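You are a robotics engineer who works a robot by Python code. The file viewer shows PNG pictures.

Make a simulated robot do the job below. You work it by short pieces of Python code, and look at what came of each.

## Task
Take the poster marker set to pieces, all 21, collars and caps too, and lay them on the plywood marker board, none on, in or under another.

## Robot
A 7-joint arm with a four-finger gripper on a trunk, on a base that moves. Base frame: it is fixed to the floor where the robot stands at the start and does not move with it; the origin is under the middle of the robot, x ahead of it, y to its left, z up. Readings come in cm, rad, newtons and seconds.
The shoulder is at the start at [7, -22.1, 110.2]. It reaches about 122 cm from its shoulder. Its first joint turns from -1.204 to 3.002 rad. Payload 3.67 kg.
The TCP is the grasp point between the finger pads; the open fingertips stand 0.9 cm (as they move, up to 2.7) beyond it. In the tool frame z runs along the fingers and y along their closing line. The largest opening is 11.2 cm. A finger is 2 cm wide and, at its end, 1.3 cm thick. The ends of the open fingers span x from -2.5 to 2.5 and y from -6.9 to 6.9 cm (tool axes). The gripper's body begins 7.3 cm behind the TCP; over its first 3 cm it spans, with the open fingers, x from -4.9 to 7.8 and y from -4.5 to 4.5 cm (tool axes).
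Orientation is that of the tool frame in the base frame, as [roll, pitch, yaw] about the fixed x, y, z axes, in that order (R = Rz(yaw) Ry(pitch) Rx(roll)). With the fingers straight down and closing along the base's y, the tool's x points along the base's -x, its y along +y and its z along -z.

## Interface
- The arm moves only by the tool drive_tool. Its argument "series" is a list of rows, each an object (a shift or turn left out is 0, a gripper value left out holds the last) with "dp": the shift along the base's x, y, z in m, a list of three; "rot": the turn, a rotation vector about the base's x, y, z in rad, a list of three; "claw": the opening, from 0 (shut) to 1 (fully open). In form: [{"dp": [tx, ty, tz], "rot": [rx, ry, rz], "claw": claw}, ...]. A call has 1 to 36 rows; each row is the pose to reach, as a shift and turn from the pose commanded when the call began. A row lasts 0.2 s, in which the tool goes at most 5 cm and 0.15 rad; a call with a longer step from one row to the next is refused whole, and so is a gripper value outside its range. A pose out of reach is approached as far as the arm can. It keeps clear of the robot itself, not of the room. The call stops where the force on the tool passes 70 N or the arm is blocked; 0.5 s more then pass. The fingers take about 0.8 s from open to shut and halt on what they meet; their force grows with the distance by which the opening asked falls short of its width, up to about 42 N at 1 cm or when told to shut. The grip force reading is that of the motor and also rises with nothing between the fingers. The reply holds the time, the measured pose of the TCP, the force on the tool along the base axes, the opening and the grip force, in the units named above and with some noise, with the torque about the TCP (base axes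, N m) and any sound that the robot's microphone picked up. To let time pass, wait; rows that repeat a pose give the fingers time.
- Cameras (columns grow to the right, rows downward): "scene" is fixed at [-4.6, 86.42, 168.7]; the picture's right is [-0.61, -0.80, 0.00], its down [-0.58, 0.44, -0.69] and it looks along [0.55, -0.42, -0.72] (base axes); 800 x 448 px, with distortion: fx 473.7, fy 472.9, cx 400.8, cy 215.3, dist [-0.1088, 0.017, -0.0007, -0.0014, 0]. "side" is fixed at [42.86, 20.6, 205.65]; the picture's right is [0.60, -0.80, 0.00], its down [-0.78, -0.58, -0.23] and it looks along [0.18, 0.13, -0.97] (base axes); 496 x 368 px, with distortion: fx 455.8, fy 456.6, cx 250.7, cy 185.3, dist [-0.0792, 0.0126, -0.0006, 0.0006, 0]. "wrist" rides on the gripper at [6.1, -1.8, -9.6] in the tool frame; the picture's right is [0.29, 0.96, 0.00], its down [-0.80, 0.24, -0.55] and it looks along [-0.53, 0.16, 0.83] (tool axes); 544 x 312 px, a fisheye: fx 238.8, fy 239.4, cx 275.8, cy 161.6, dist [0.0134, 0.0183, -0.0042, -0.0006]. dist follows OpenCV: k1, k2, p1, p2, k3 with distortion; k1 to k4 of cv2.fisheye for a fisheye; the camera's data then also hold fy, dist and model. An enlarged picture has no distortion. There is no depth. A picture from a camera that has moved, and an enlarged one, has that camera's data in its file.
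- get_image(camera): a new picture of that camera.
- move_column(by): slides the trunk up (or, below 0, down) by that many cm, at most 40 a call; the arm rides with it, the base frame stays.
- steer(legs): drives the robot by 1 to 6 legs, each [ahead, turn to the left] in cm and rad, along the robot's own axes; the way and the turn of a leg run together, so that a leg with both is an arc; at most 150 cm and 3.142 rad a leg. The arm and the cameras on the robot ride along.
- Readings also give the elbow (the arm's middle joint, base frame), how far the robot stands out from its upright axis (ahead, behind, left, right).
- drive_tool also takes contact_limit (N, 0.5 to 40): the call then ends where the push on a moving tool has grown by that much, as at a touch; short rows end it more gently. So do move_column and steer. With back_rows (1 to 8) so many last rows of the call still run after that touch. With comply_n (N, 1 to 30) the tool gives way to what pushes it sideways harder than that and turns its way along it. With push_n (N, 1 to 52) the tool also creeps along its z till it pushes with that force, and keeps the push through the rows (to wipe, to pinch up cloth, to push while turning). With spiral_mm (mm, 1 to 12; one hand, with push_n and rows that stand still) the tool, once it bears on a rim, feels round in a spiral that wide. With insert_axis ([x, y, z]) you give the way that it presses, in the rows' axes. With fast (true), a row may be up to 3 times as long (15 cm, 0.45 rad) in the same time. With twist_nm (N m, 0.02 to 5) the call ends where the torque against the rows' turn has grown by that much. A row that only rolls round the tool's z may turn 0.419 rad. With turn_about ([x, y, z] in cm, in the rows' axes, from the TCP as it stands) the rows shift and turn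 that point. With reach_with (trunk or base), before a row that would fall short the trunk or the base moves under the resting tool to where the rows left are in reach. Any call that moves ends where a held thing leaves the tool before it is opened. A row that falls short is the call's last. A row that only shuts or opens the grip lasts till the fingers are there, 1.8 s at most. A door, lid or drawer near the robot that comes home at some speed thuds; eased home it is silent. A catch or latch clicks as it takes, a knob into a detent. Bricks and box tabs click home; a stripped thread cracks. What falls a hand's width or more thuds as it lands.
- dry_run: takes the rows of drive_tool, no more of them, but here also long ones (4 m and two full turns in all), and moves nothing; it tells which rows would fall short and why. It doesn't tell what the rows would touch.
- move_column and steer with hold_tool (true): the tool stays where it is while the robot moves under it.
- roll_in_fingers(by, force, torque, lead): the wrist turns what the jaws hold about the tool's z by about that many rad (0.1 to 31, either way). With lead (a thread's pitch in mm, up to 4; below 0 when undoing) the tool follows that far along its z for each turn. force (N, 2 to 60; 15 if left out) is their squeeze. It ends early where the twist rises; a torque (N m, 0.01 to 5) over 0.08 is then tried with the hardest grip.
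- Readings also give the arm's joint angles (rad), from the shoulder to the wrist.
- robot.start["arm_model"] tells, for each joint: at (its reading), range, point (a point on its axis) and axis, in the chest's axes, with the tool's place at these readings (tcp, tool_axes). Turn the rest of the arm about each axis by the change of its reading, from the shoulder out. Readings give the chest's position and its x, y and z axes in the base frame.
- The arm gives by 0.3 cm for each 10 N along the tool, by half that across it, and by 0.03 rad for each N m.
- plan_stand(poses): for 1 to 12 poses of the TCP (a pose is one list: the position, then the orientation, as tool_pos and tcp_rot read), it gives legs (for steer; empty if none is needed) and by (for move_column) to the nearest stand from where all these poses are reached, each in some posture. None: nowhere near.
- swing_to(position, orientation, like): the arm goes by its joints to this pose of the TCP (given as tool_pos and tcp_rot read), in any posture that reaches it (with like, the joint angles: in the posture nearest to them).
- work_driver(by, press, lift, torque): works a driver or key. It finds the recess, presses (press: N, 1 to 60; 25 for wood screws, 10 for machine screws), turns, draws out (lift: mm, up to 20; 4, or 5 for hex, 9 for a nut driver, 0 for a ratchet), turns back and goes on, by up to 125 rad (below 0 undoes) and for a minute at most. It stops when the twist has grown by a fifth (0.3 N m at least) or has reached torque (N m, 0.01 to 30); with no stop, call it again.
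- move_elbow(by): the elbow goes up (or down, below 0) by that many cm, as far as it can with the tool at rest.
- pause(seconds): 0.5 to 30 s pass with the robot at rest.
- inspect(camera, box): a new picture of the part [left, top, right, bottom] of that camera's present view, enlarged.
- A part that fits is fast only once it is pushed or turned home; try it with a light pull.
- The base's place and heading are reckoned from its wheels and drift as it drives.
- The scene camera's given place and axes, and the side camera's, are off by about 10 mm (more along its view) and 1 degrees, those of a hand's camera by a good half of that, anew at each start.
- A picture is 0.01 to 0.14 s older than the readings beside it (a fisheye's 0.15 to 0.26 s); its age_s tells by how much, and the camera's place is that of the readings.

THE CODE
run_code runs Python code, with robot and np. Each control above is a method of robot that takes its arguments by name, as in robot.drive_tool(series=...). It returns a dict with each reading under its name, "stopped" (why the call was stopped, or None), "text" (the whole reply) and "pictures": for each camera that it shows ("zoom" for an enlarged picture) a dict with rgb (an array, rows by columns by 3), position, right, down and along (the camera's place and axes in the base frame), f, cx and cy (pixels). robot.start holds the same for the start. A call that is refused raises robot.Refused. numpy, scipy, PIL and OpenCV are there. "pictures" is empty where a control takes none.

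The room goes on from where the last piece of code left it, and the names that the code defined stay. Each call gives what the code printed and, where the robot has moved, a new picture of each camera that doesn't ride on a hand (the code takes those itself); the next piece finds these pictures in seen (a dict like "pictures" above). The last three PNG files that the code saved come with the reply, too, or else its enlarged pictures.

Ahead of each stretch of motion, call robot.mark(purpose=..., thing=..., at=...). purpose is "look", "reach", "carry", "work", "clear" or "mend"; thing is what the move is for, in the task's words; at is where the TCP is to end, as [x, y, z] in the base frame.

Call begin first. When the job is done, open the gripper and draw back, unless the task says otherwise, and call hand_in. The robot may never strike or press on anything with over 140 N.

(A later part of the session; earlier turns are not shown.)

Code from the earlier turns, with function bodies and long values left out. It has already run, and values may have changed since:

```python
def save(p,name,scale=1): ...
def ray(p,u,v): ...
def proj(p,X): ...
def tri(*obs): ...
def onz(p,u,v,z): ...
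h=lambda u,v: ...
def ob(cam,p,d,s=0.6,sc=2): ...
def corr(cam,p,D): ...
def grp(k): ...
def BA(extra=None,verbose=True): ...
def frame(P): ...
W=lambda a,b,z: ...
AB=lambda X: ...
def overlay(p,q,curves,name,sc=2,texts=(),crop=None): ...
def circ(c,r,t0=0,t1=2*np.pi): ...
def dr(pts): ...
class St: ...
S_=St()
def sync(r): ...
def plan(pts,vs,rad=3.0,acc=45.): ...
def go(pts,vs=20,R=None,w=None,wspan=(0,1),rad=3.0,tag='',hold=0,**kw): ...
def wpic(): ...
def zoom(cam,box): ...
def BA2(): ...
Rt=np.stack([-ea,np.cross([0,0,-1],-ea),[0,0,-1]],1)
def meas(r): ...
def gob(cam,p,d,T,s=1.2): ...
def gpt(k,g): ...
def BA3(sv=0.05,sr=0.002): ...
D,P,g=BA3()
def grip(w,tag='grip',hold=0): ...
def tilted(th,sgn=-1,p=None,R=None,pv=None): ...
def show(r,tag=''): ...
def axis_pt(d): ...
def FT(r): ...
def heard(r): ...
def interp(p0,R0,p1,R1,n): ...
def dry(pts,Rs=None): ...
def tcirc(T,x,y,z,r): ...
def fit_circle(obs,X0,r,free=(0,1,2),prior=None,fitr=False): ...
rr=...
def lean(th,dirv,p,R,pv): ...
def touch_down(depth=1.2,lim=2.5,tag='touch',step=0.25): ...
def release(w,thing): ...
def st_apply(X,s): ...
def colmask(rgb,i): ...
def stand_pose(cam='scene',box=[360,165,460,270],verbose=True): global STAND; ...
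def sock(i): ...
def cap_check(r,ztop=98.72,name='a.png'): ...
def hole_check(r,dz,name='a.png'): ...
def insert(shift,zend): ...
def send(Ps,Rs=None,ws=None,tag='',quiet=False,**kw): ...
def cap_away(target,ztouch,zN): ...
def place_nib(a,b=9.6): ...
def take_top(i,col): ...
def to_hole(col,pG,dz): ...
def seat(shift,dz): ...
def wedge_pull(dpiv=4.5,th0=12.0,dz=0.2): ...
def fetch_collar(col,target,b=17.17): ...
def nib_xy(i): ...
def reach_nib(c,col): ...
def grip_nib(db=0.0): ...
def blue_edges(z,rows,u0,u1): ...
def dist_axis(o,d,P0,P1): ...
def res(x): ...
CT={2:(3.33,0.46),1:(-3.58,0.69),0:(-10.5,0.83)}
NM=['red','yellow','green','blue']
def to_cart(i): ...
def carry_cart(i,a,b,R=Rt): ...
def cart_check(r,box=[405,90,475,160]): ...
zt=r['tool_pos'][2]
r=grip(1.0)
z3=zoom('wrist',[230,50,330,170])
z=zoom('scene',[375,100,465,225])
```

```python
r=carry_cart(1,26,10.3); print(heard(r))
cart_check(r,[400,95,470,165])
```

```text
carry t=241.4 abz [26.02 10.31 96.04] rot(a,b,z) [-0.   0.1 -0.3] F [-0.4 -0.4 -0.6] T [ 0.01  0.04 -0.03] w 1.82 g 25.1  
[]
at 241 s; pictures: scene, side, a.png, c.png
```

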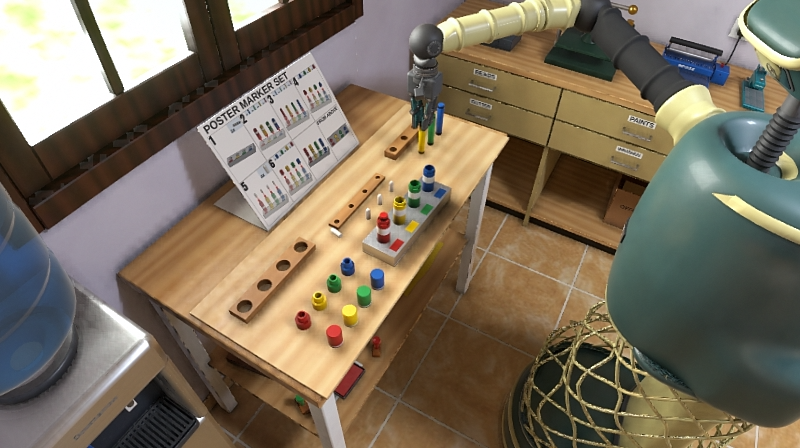

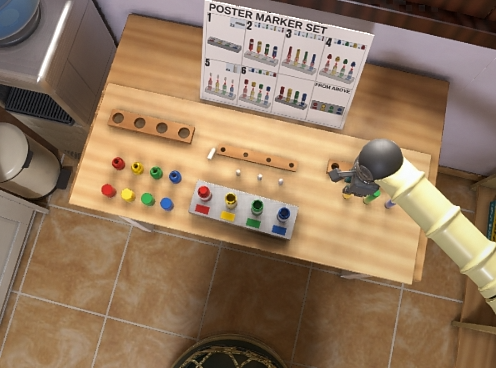

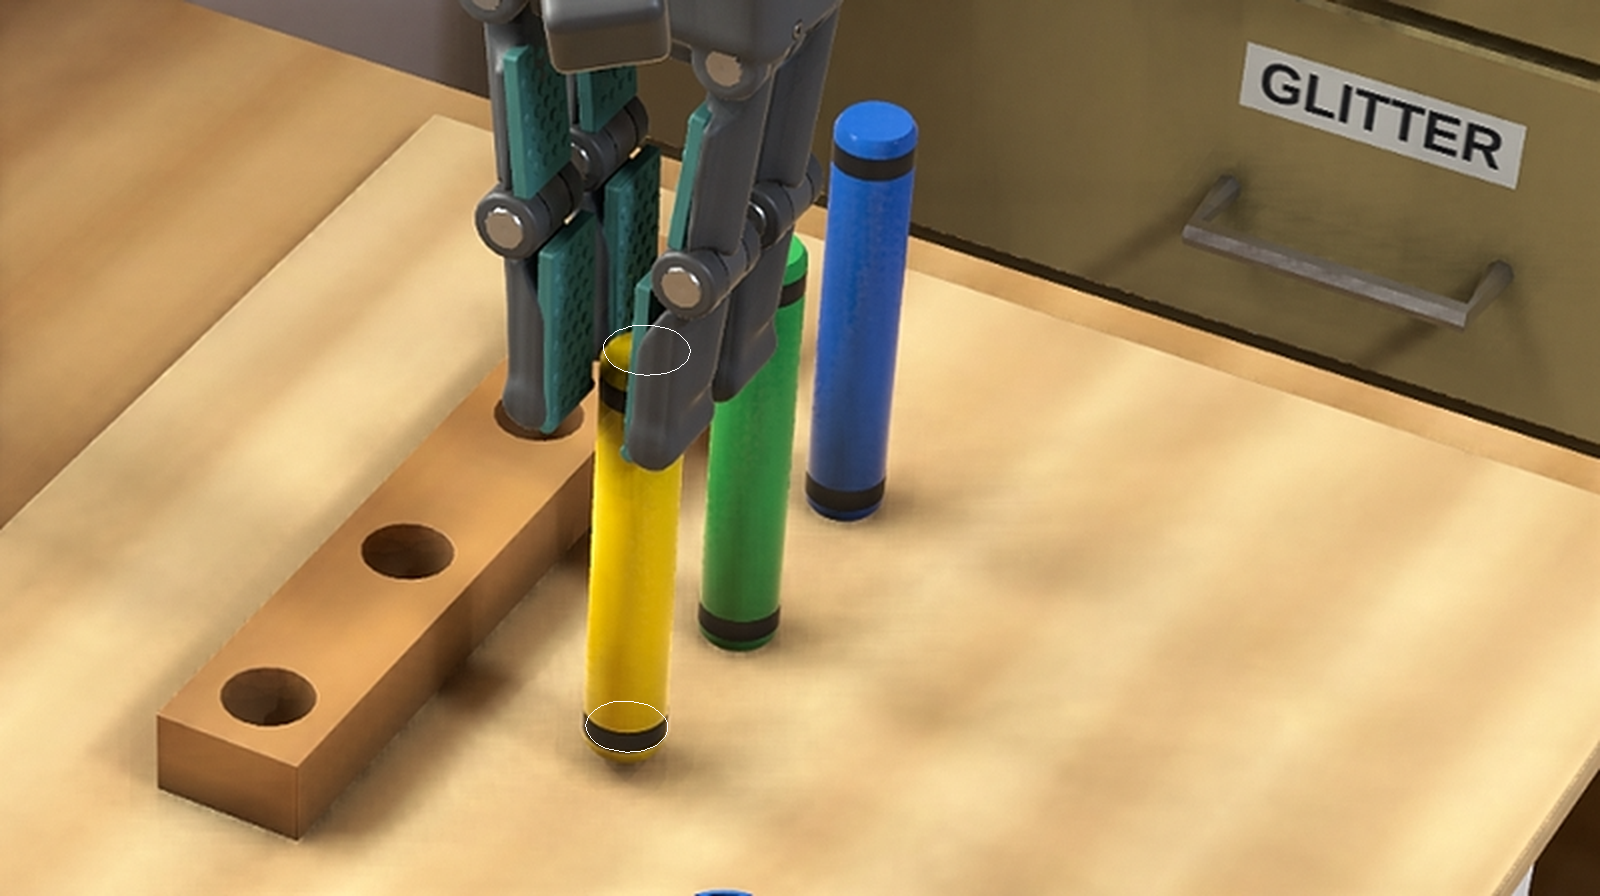

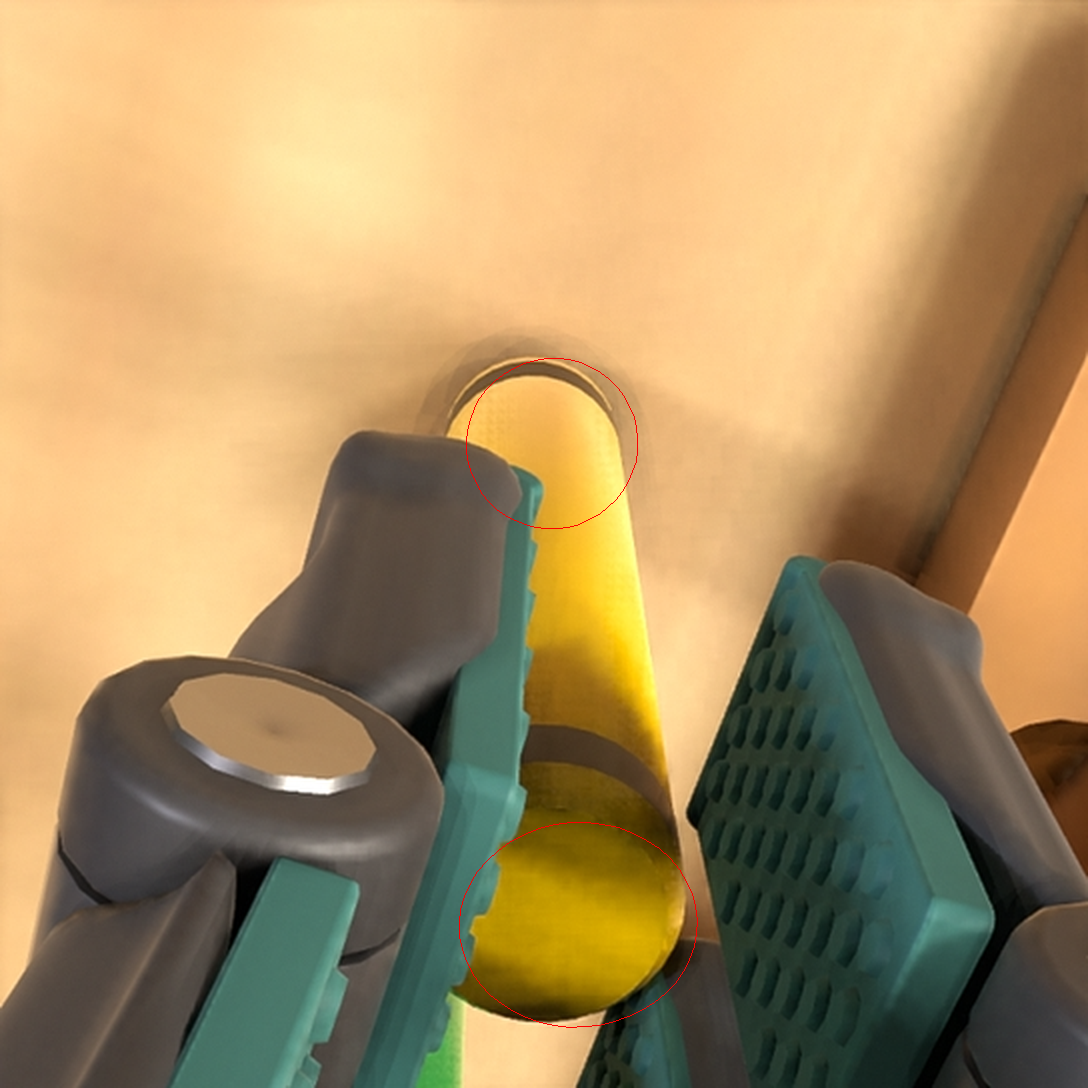

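```python
r=touch_down(depth=1.4,lim=2.0,step=0.2); print(heard(r))
zt=r['tool_pos'][2]
assert r['stopped'] and 95.0<zt<95.75
r=release(3.6,'yellow cartridge'); print(heard(r))
z=zoom('scene',[400,95,470,165]); save(z,'b.png')
CT[0]=(-10.44,0.83)
r=to_cart(0); print(heard(r))
r=grip(1.0)
z3=zoom('wrist',[230,50,330,170]); save(z3,'c.png',1.5)
z=zoom('scene',[360,100,465,245]); save(z,'a.png',1.5)
```

```text
touch t=243.0 abz [25.89 10.23 95.45] rot(a,b,z) [-0.   0.1 -0.3] F [ 0.4 -0.4  1.3] T [-0.01  0.01  0.  ] w 1.82 g 25.2 STOP stopped in row 6: the force on the tool changed by as much as was aske 
[]
open t=243.6 abz [25.85 10.19 95.41] rot(a,b,z) [-0.   0.1 -0.3] F [ 0.1 -0.2  0.2] T [-0.02 -0.04  0.02] w 3.58 g 0.1  
[]
reach t=246.9 abz [-10.53   0.96  96.47] rot(a,b,z) [-0.   0.1 -0.2] F [-0.3 -0.3  0.3] T [-0.02  0.04  0.  ] w 3.58 g 0.1  
[]
grip t=247.4 abz [-10.51   0.99  96.45] rot(a,b,z) [-0.   0.1 -0.2] F [0.2 0.2 0.2] T [0.04 0.01 0.01] w 1.78 g 30.2
at 247 s; pictures: scene, side, b.png, c.png, a.png
```

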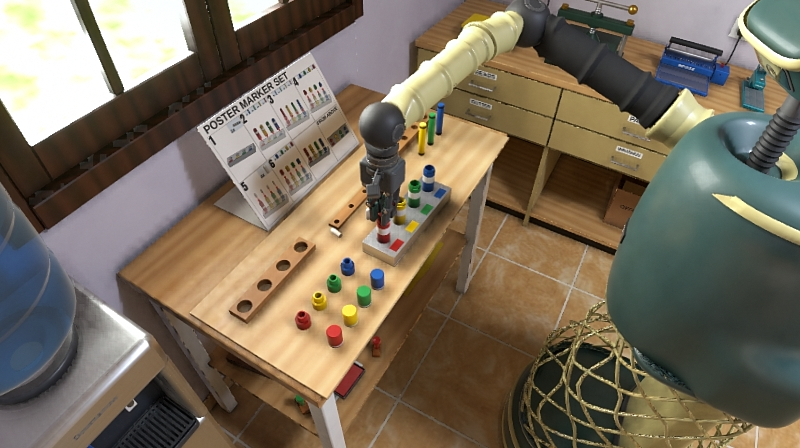

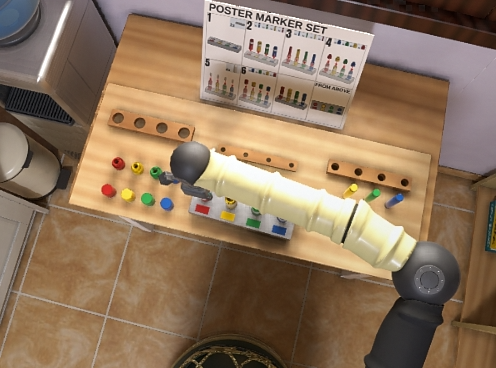

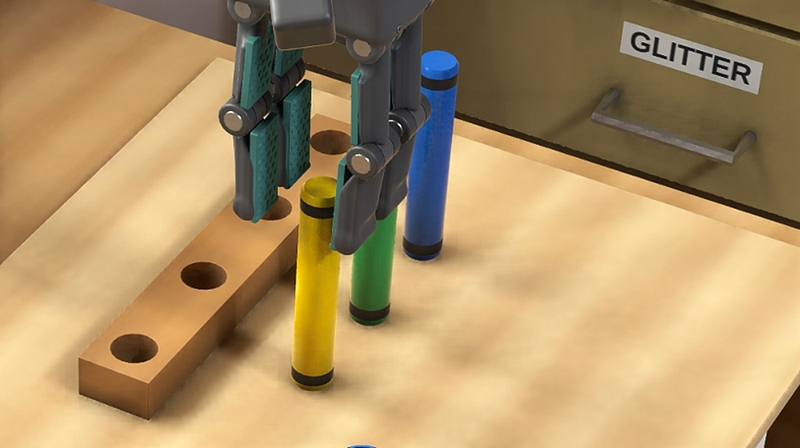

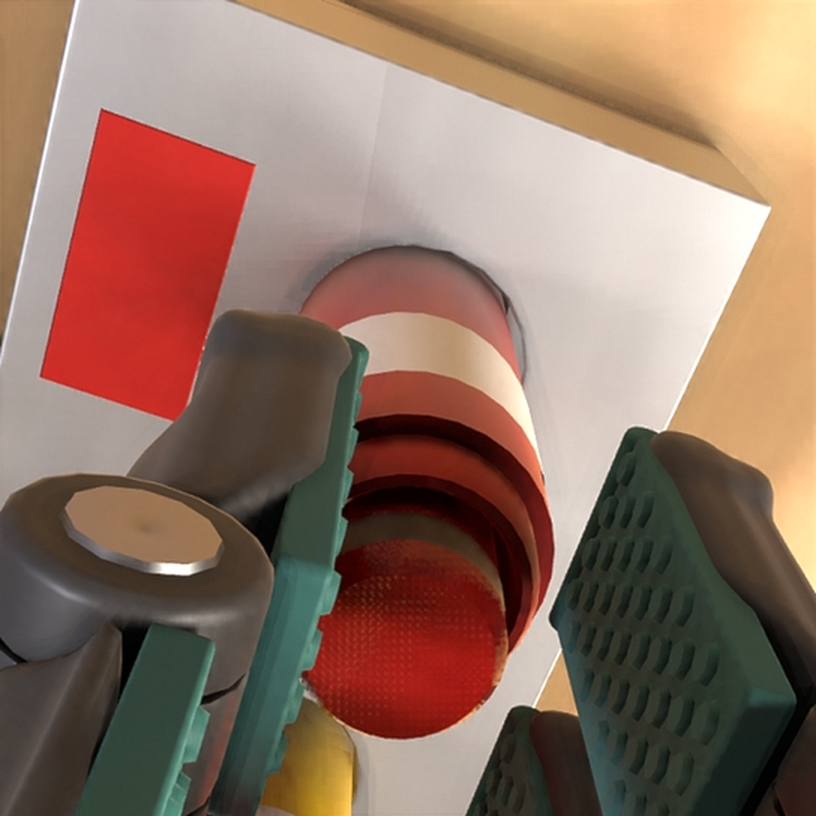

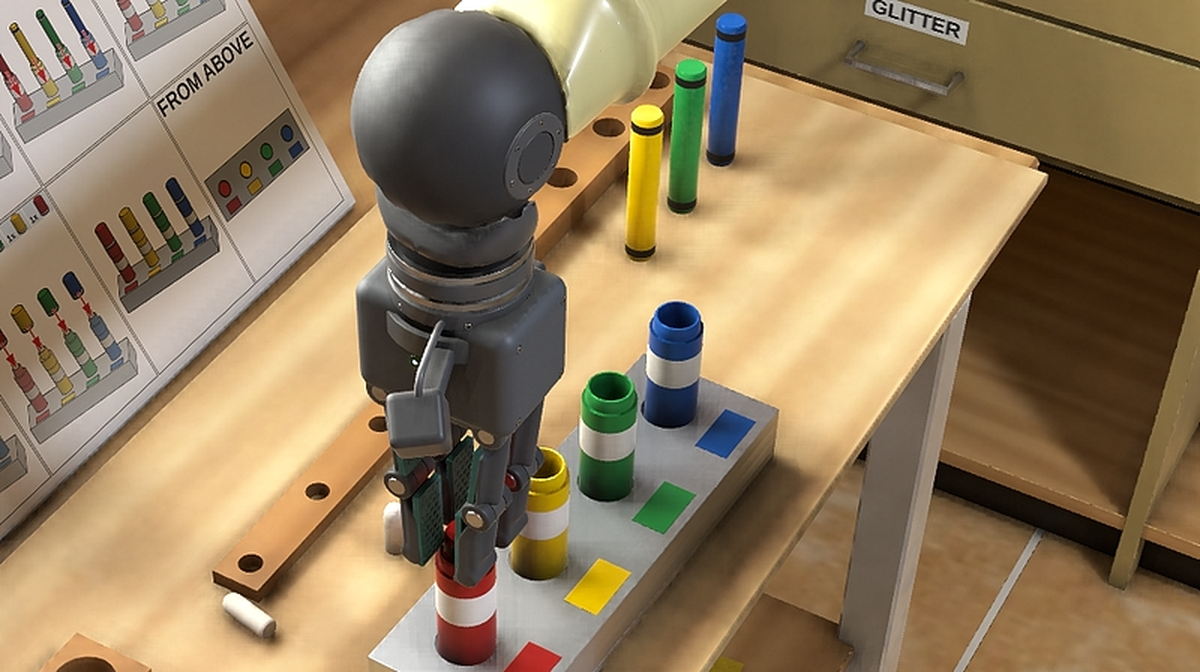

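```python
z3=zoom('wrist',[230,50,330,170]); save(z3,'c.png',1.5)
rr=robot.get_image(camera='wrist'); print(rr['gripper_width'],rr['grip_force'])
```

```text
Traceback (most recent call last):
  File "code93", line 2, in <module>
    rr=robot.get_image(camera='wrist'); print(rr['gripper_width'],rr['grip_force'])
                                              ~~^^^^^^^^^^^^^^^^^
KeyError: 'gripper_width'
at 247 s; pictures: c.png
```

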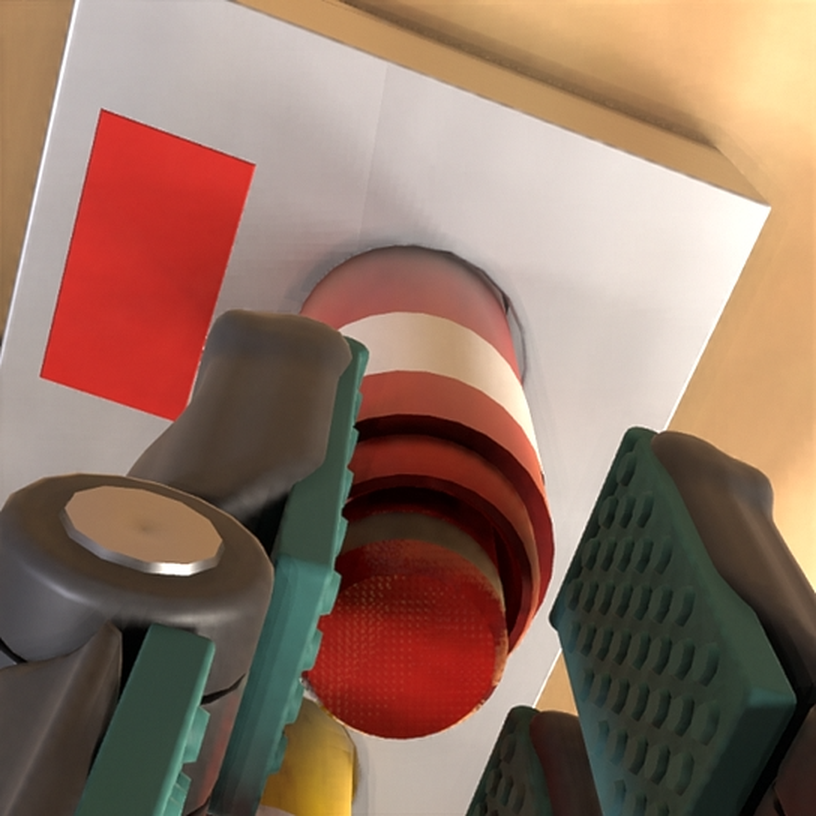

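```python
c=AB(S_.pos); a,b=20,10.3
robot.mark(purpose='carry',thing='red cartridge',at=[float(x) for x in W(a,b,95.4)])
r=go([W(c[0],c[1],98.4),W(c[0],c[1],109.6),W(6,6.0,109.0),W(a,b,102),W(a,b,96.2)],[6,14,22,22,10],R=Rt,rad=[0.5,1.8,4,4],tag='carry'); print(heard(r))
cart_check(r,[390,105,460,175])
```

```text
carry t=251.2 abz [19.88 10.29 96.26] rot(a,b,z) [-0.   0.1 -0.2] F [ 0.2 -0.4  0.1] T [0.02 0.   0.01] w 1.78 g 24.6  
[]
at 251 s; pictures: scene, side, a.png, c.png
```

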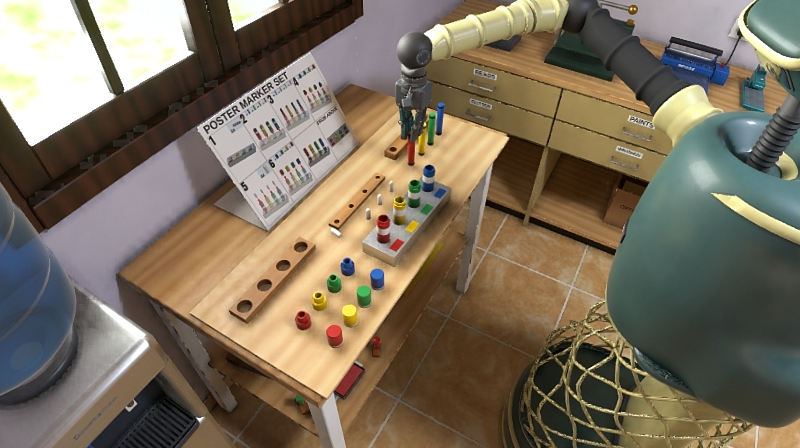

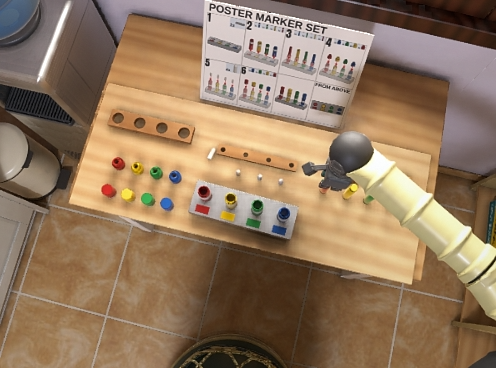

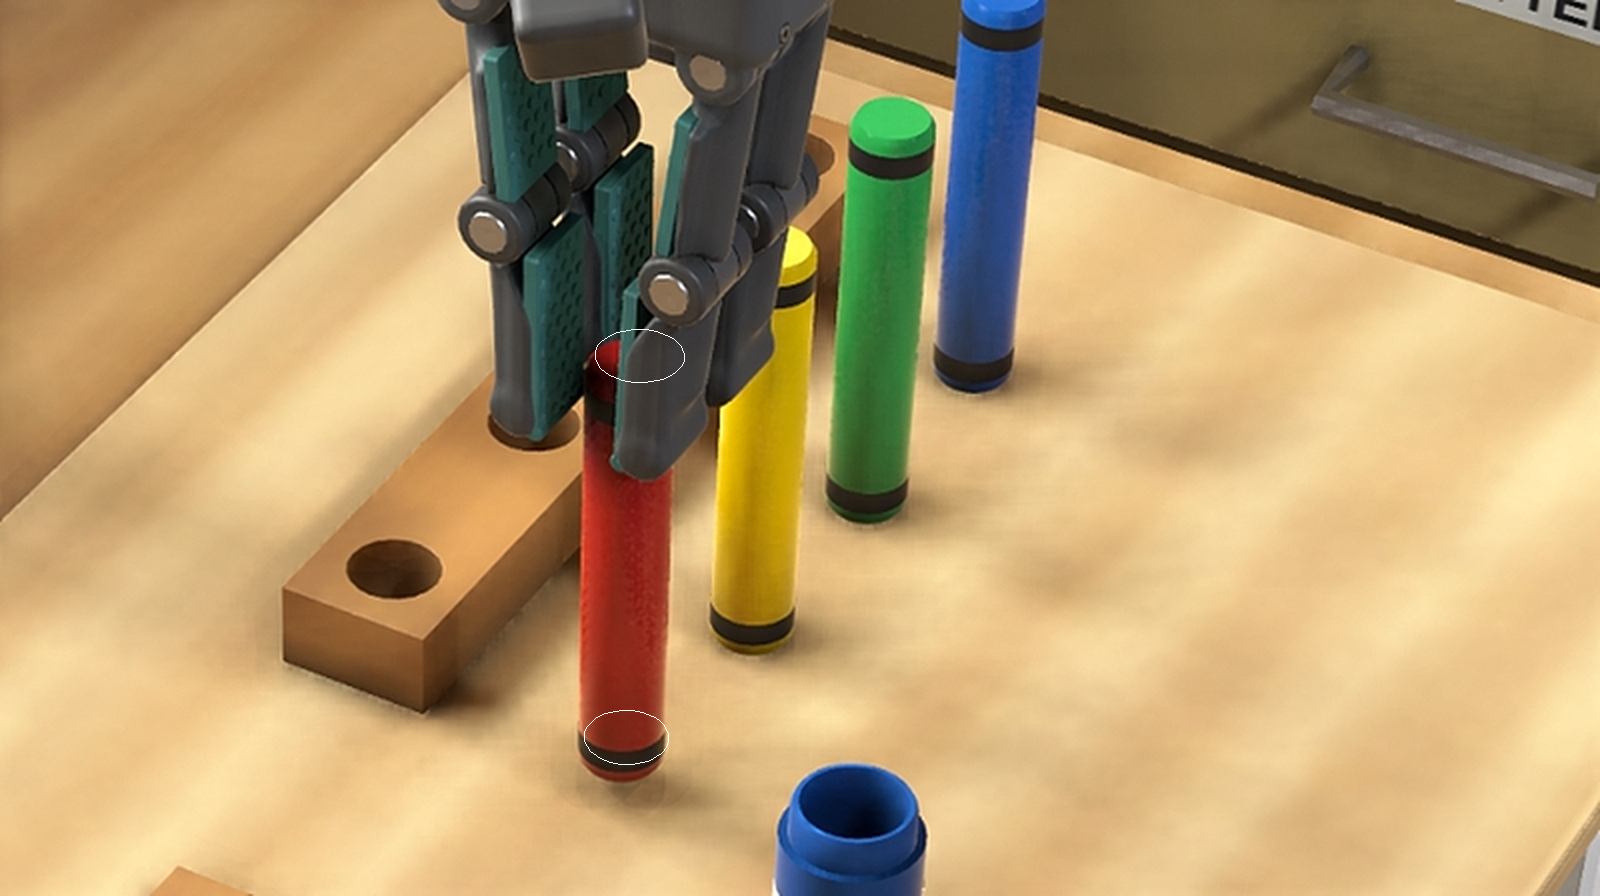

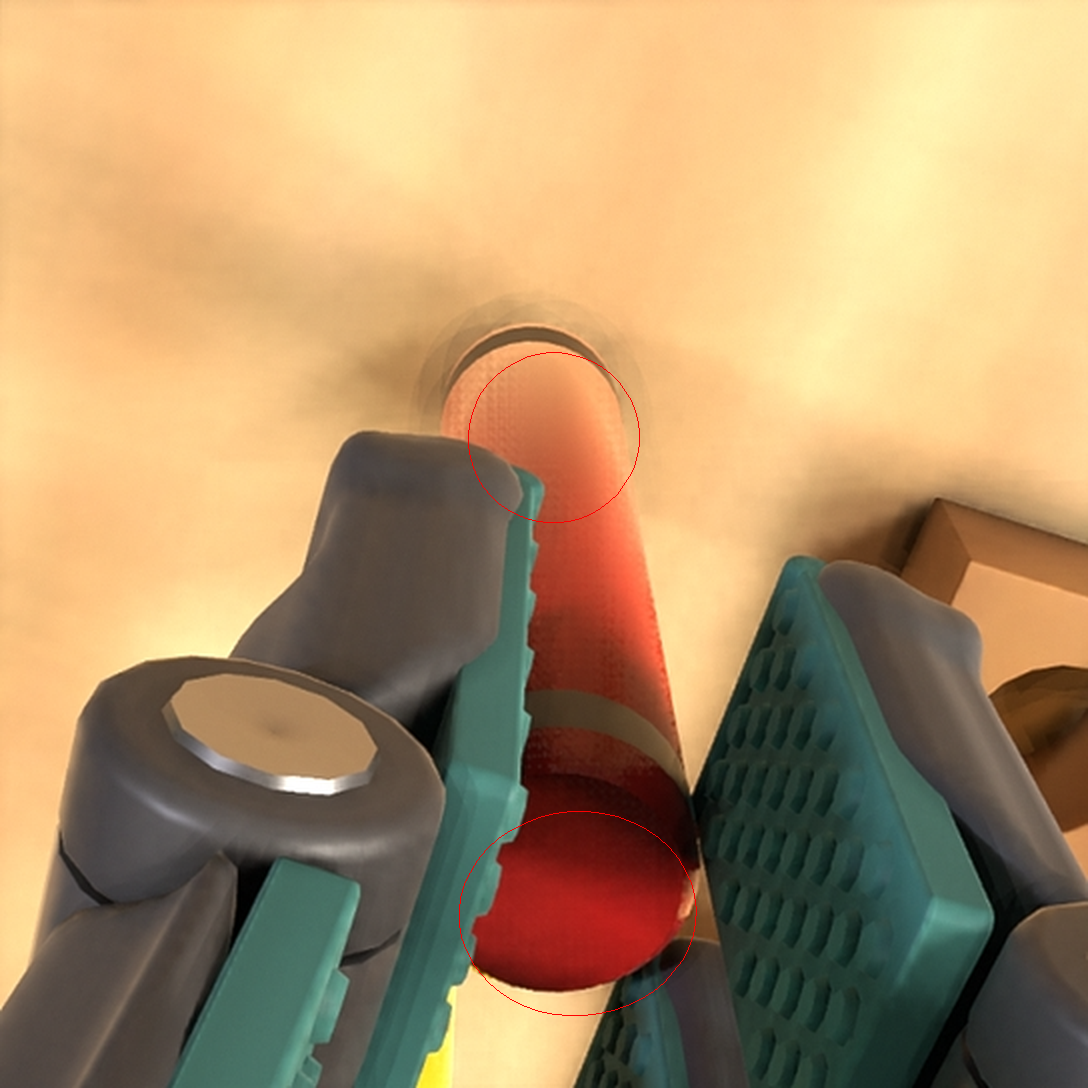

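```python
r=touch_down(depth=1.4,lim=2.0,step=0.2); print(heard(r))
zt=r['tool_pos'][2]
assert r['stopped'] and 95.0<zt<95.8
r=release(3.6,'red cartridge'); print(heard(r))
BT={3:(10.32,0.17),2:(3.33,0.46),1:(-3.6,0.7),0:(-10.58,0.85)}
def to_barrel(i,zh=99.8):
    a,b=BT[i]; c=AB(S_.pos)
    robot.mark(purpose='reach',thing=NM[i]+' barrel',at=[float(x) for x in W(a,b,92.8)])
    return go([W(c[0],c[1],zh),W(a,b,zh),W(a,b,92.8)],[12,24,10],R=Rt,rad=[2.2,2.5],w=4.8,wspan=(0.2,0.6),tag='reach')
r=to_barrel(3); print(heard(r))
r=grip(2.2)
z=zoom('scene',[375,100,465,215]); save(z,'a.png',1.5)
z3=zoom('wrist',[200,40,360,200]); save(z3,'c.png',1.5)
```

```text
touch t=252.9 abz [20.01 10.44 95.44] rot(a,b,z) [-0.   0.1 -0.2] F [0.1 0.2 0.6] T [ 0.03 -0.   -0.02] w 1.78 g 26.1 STOP stopped in row 6: the force on the tool changed by as much as was aske 
[]
open t=253.4 abz [20.05 10.46 95.39] rot(a,b,z) [-0.   0.2 -0.3] F [-0.2 -0.   0.5] T [ 0.01  0.02 -0.01] w 3.64 g 0.1  
[]
reach t=255.9 abz [10.2   0.2  92.96] rot(a,b,z) [-0.   0.2 -0.2] F [ 0.7  0.3 -0.9] T [ 0.01 -0.01  0.03] w 4.84 g 0.0  
[]
grip t=256.7 abz [10.24  0.23 92.92] rot(a,b,z) [-0.   0.2 -0.2] F [0.  0.1 0.2] T [ 0.    0.   -0.03] w 2.8 g 18.8
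at 257 s; pictures: scene, side, a.png, c.png
```

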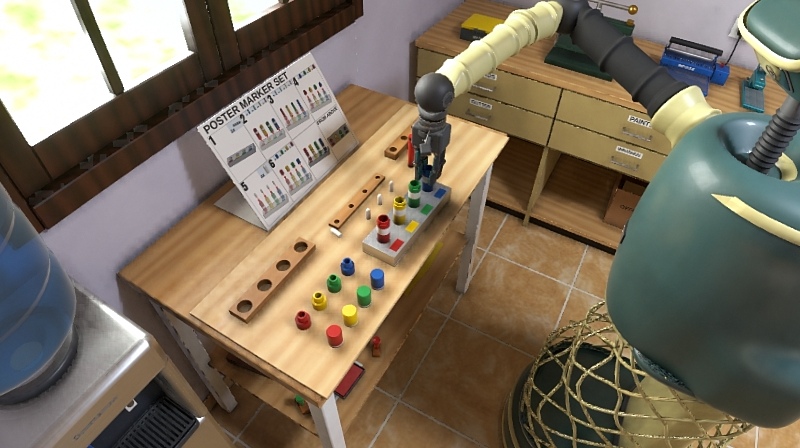

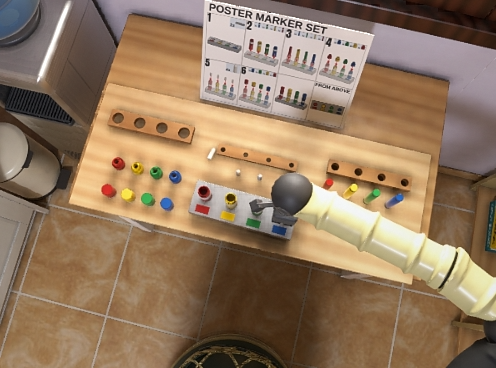

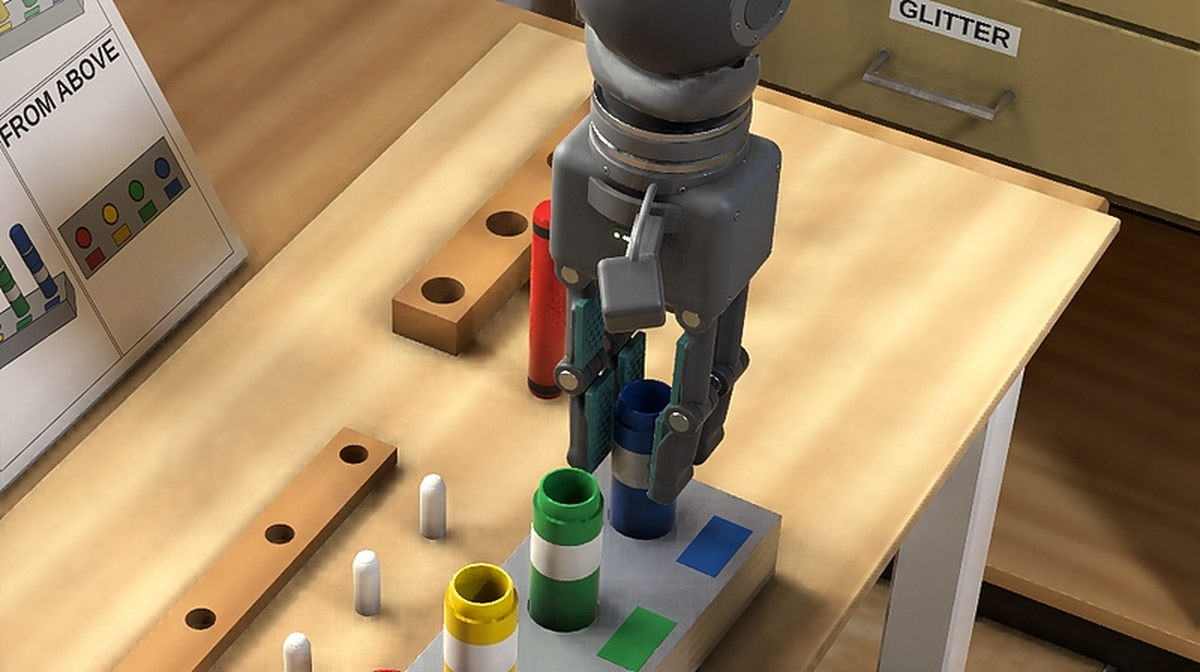

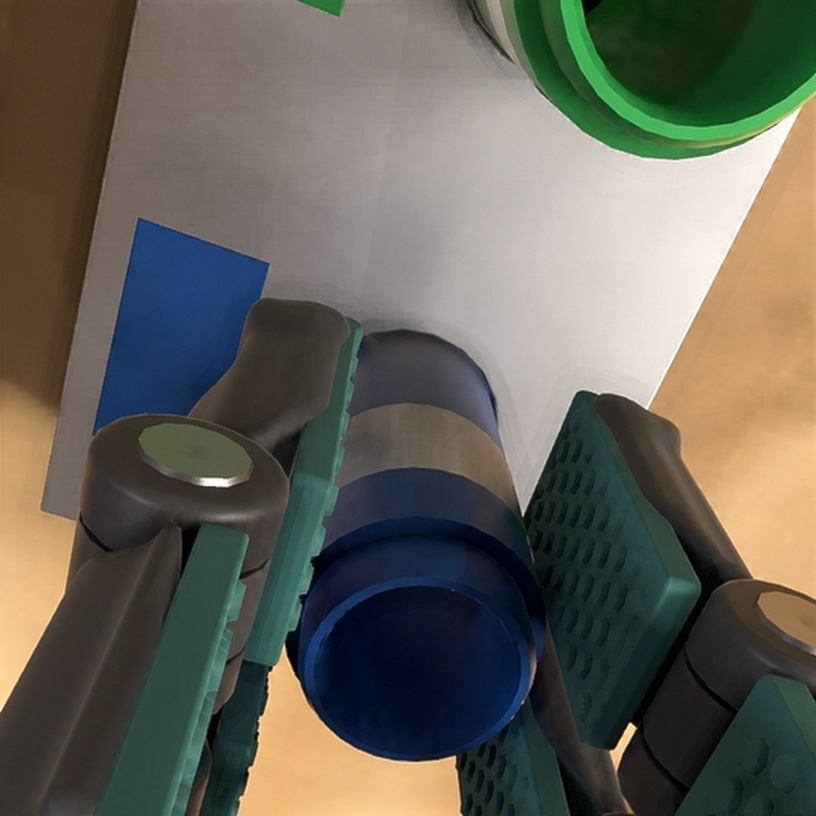

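```python
def carry_barrel(i,a,b,zend=93.0):
    c=AB(S_.pos)
    robot.mark(purpose='carry',thing=NM[i]+' barrel',at=[float(x) for x in W(a,b,92.2)])
    return go([W(c[0],c[1],94.5),W(c[0],c[1],98.8),W(a,b,98.3),W(a,b,zend)],[6,10,22,9],R=Rt,rad=[0.5,1.8,3],tag='carry')
r=carry_barrel(3,38,0.3); print(heard(r))
z=zoom('scene',[410,105,500,200]); q=corr('scene',z,D); c=AB(np.array(r['tool_pos']))
overlay(z,q,[(circ(W(c[0],c[1],82.6),1.5),'white'),(circ(W(c[0],c[1],83.6),1.5),'red')],'a.png',2)
```

```text
carry t=260.0 abz [37.99  0.11 93.01] rot(a,b,z) [-0.   0.2 -0.3] F [1.1 0.2 0.2] T [-0.03 -0.01 -0.02] w 2.8 g 18.2  
[]
at 260 s; pictures: scene, side, a.png
```

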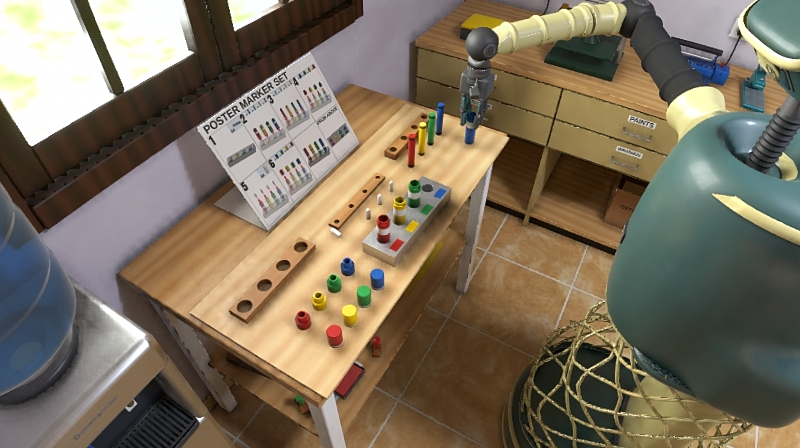

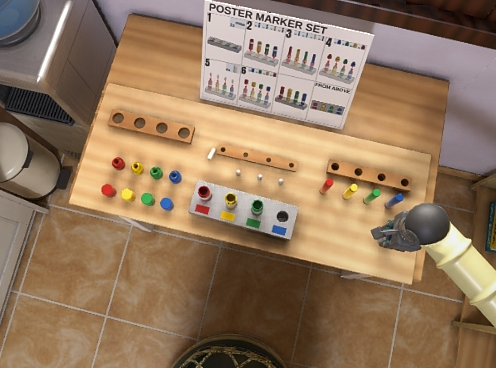

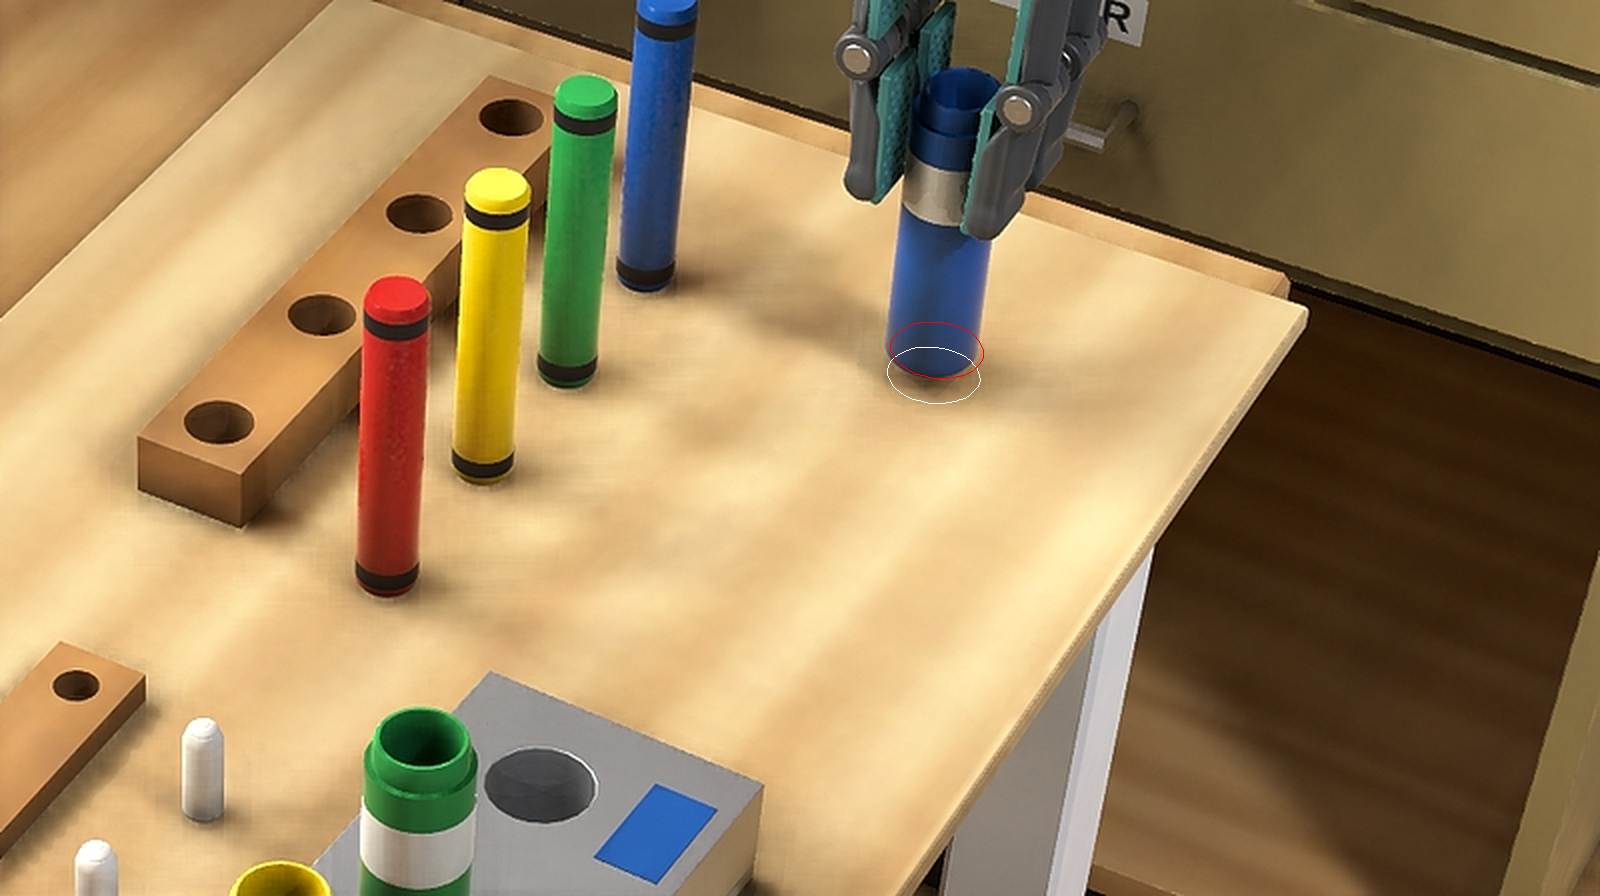

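```python
r=touch_down(depth=1.6,lim=2.5,step=0.25); print(heard(r))
zt=r['tool_pos'][2]
assert r['stopped'] and 91.6<zt<92.7
r=release(4.8,'blue barrel'); print(heard(r))
def to_barrel(i,zh=99.3):
    a,b=BT[i]; c=AB(S_.pos)
    robot.mark(purpose='reach',thing=NM[i]+' barrel',at=[float(x) for x in W(a,b,92.8)])
    return go([W(c[0],c[1],zh),W(a,b,zh),W(a,b,92.8)],[14,24,11],R=Rt,rad=[2.2,2.2],tag='reach')
r=to_barrel(2); print(heard(r))
r=grip(2.2)
z=zoom('scene',[385,100,495,215]); save(z,'a.png',1.5)
```

```text
touch t=261.4 abz [37.97  0.22 92.29] rot(a,b,z) [-0.   0.2 -0.2] F [-0.6 -0.3  0.1] T [ 0.01 -0.04  0.02] w 2.8 g 18.1 STOP stopped in row 5: the force on the tool changed by as much as was aske 
[]
open t=261.9 abz [37.93  0.19 92.25] rot(a,b,z) [ 0.   0.2 -0.3] F [ 0.5 -0.2 -0.2] T [-0.01  0.01 -0.01] w 4.82 g 0.1  
[]
reach t=265.3 abz [ 3.33  0.36 92.86] rot(a,b,z) [ 0.   0.1 -0.1] F [0.1 0.5 0. ] T [-0.   -0.01 -0.02] w 4.82 g 0.0  
[]
grip t=266.1 abz [ 3.47  0.49 92.74] rot(a,b,z) [ 0.   0.1 -0.3] F [ 0.3 -0.   0.2] T [ 0.05 -0.03  0.01] w 2.78 g 21.5
at 266 s; pictures: scene, side, a.png
```

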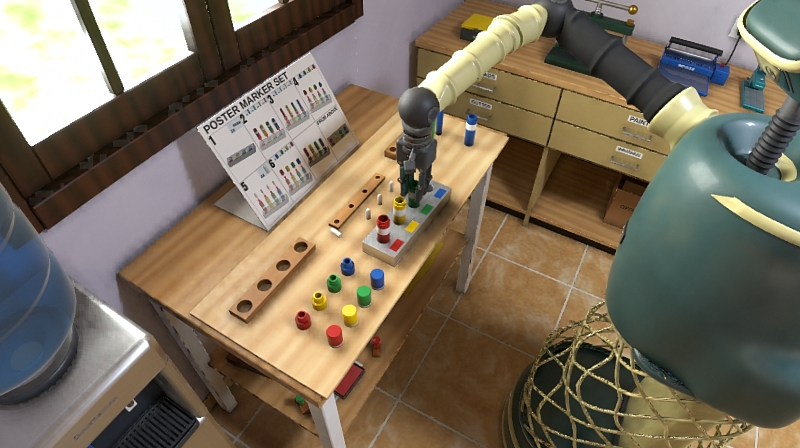

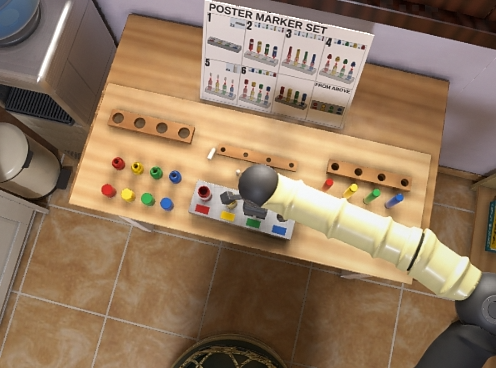

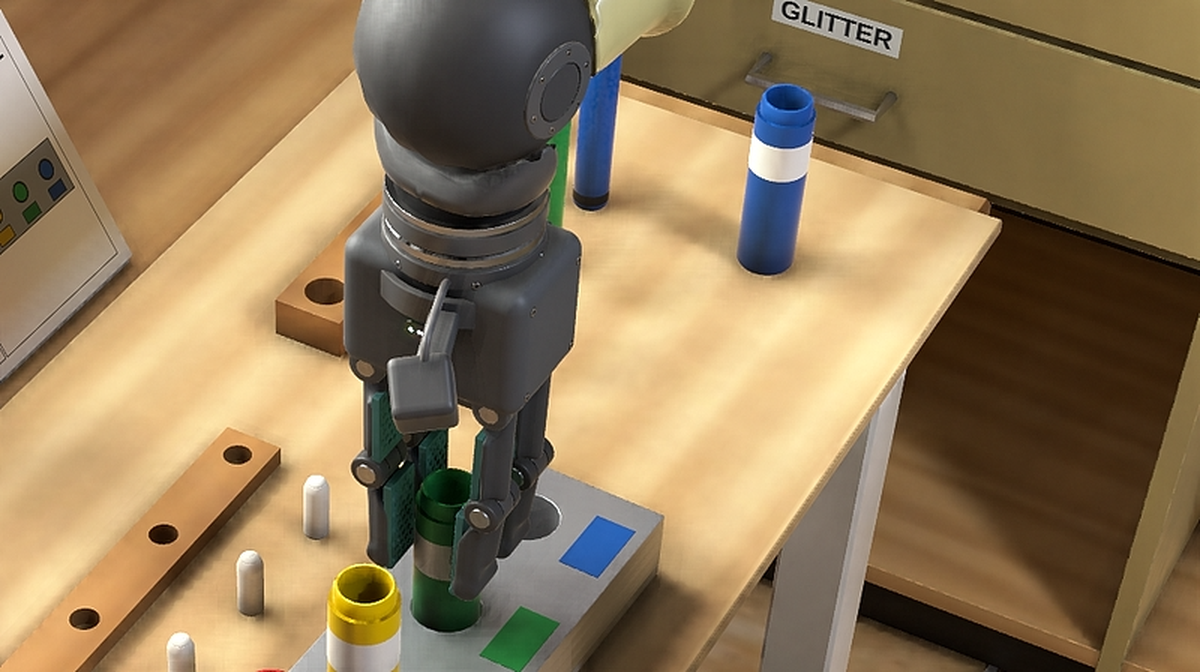

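```python
def place_barrel(i,a,b):
    r=carry_barrel(i,a,b,92.8); print(heard(r))
    assert not r['stopped'] and 2.6<r['gripper_width']<3.05
    r=touch_down(depth=1.4,lim=2.5,step=0.25); print(heard(r))
    zt=r['tool_pos'][2]
    assert r['stopped'] and 91.7<zt<92.6
    r=release(4.8,NM[i]+' barrel'); print(heard(r))
    return r
r=place_barrel(2,32,0.3)
r=to_barrel(1); print(heard(r))
r=grip(2.2)
z=zoom('scene',[375,100,495,230]); save(z,'a.png',1.5)
```

```text
carry t=269.4 abz [31.96  0.33 92.42] rot(a,b,z) [ 0.   0.2 -0.3] F [-0.1  0.5 -0.2] T [ 0.01 -0.02  0.02] w 2.78 g 21.5  
[]
touch t=270.7 abz [31.89  0.3  92.15] rot(a,b,z) [ 0.1  0.2 -0.3] F [ 0.5 -0.9  1.1] T [0.01 0.03 0.01] w 2.78 g 21.4 STOP stopped in row 4: the force on the tool changed by as much as was aske 
[]
open t=271.3 abz [31.91  0.35 92.13] rot(a,b,z) [ 0.   0.2 -0.1] F [-0.1  0.   0.5] T [-0.03 -0.03  0.04] w 4.8 g 0.0  
[]
reach t=275.0 abz [-3.74  0.8  92.71] rot(a,b,z) [ 0.   0.2 -0.3] F [ 0.4 -0.6  0.7] T [-0.02 -0.02 -0.01] w 4.8 g 0.1  
[]
grip t=275.5 abz [-3.76  0.83 92.88] rot(a,b,z) [ 0.   0.2 -0.3] F [ 0.4 -0.3  0.3] T [-0.08  0.    0.01] w 2.71 g 18.3
at 276 s; pictures: scene, side, a.png
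```

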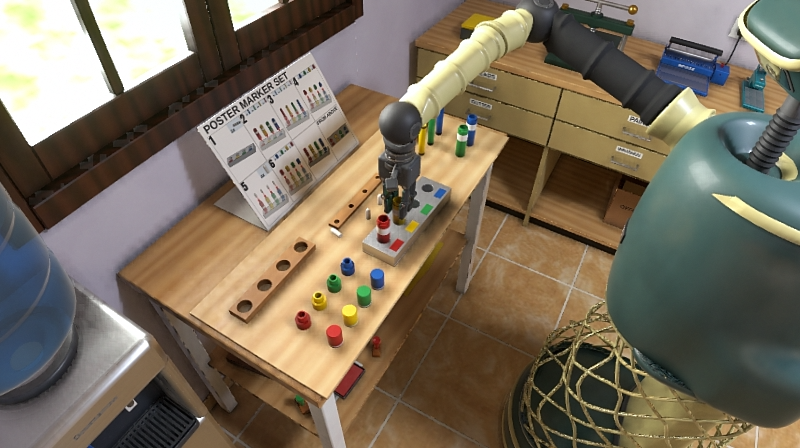

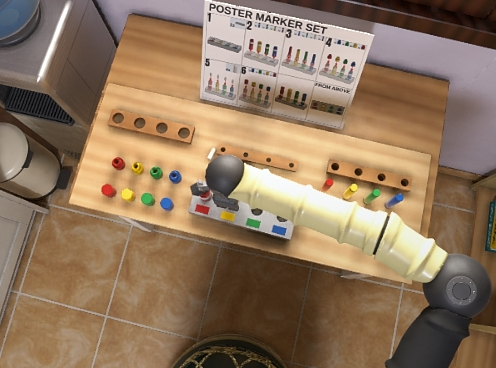

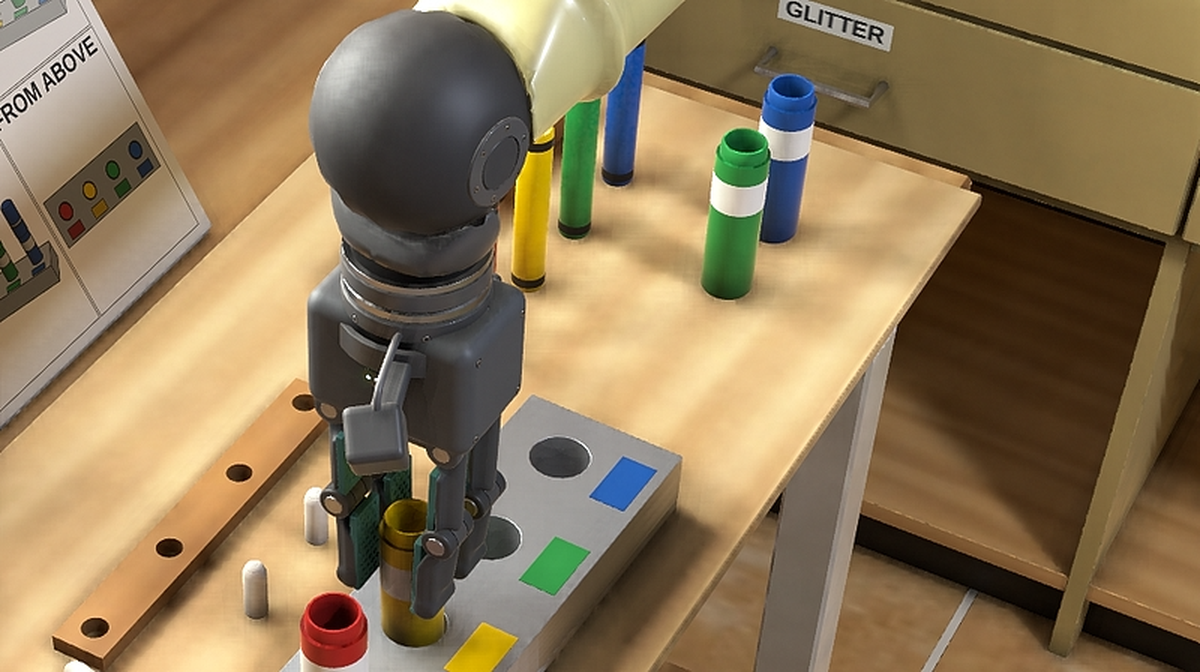

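```python
def place_barrel(i,a,b):
    r=carry_barrel(i,a,b,93.0); print(heard(r))
    assert not r['stopped'] and 2.6<r['gripper_width']<3.05
    r=touch_down(depth=1.6,lim=2.5,step=0.25); print(heard(r))
    zt=r['tool_pos'][2]
    assert r['stopped'] and 91.7<zt<92.6
    r=release(4.8,NM[i]+' barrel'); print(heard(r))
    return r
r=place_barrel(1,26,0.3)
r=to_barrel(0); print(heard(r))
r=grip(2.2)
z=zoom('scene',[360,100,495,250]); save(z,'a.png',1.5)
```

```text
carry t=278.8 abz [26.04  0.5  93.1 ] rot(a,b,z) [ 0.  -0.1 -0.3] F [-0.2 -0.1  0.3] T [-0.01  0.05 -0.02] w 2.71 g 17.4  
[]
touch t=280.4 abz [26.03  0.41 92.21] rot(a,b,z) [ 0.  -0.1 -0.3] F [ 0.7 -0.2  1.1] T [ 0.04 -0.03  0.02] w 2.71 g 17.7 STOP stopped in row 5: the force on the tool changed by as much as was aske 
[]
open t=280.9 abz [25.98  0.38 92.17] rot(a,b,z) [ 0.  -0.1 -0.3] F [-0.4 -0.1  0.3] T [ 0.01 -0.03 -0.02] w 4.8 g 0.1  
[]
reach t=284.5 abz [-10.65   0.79  92.8 ] rot(a,b,z) [ 0.  -0.2 -0.3] F [ 0.3 -0.8 -0.1] T [ 0.04 -0.01  0.02] w 4.8 g 0.1  
[]
grip t=285.4 abz [-10.6    0.83  92.95] rot(a,b,z) [ 0.1 -0.2 -0.3] F [0.2 0.3 0.1] T [-0.   -0.05  0.01] w 2.76 g 19.7
at 285 s; pictures: scene, side, a.png
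```

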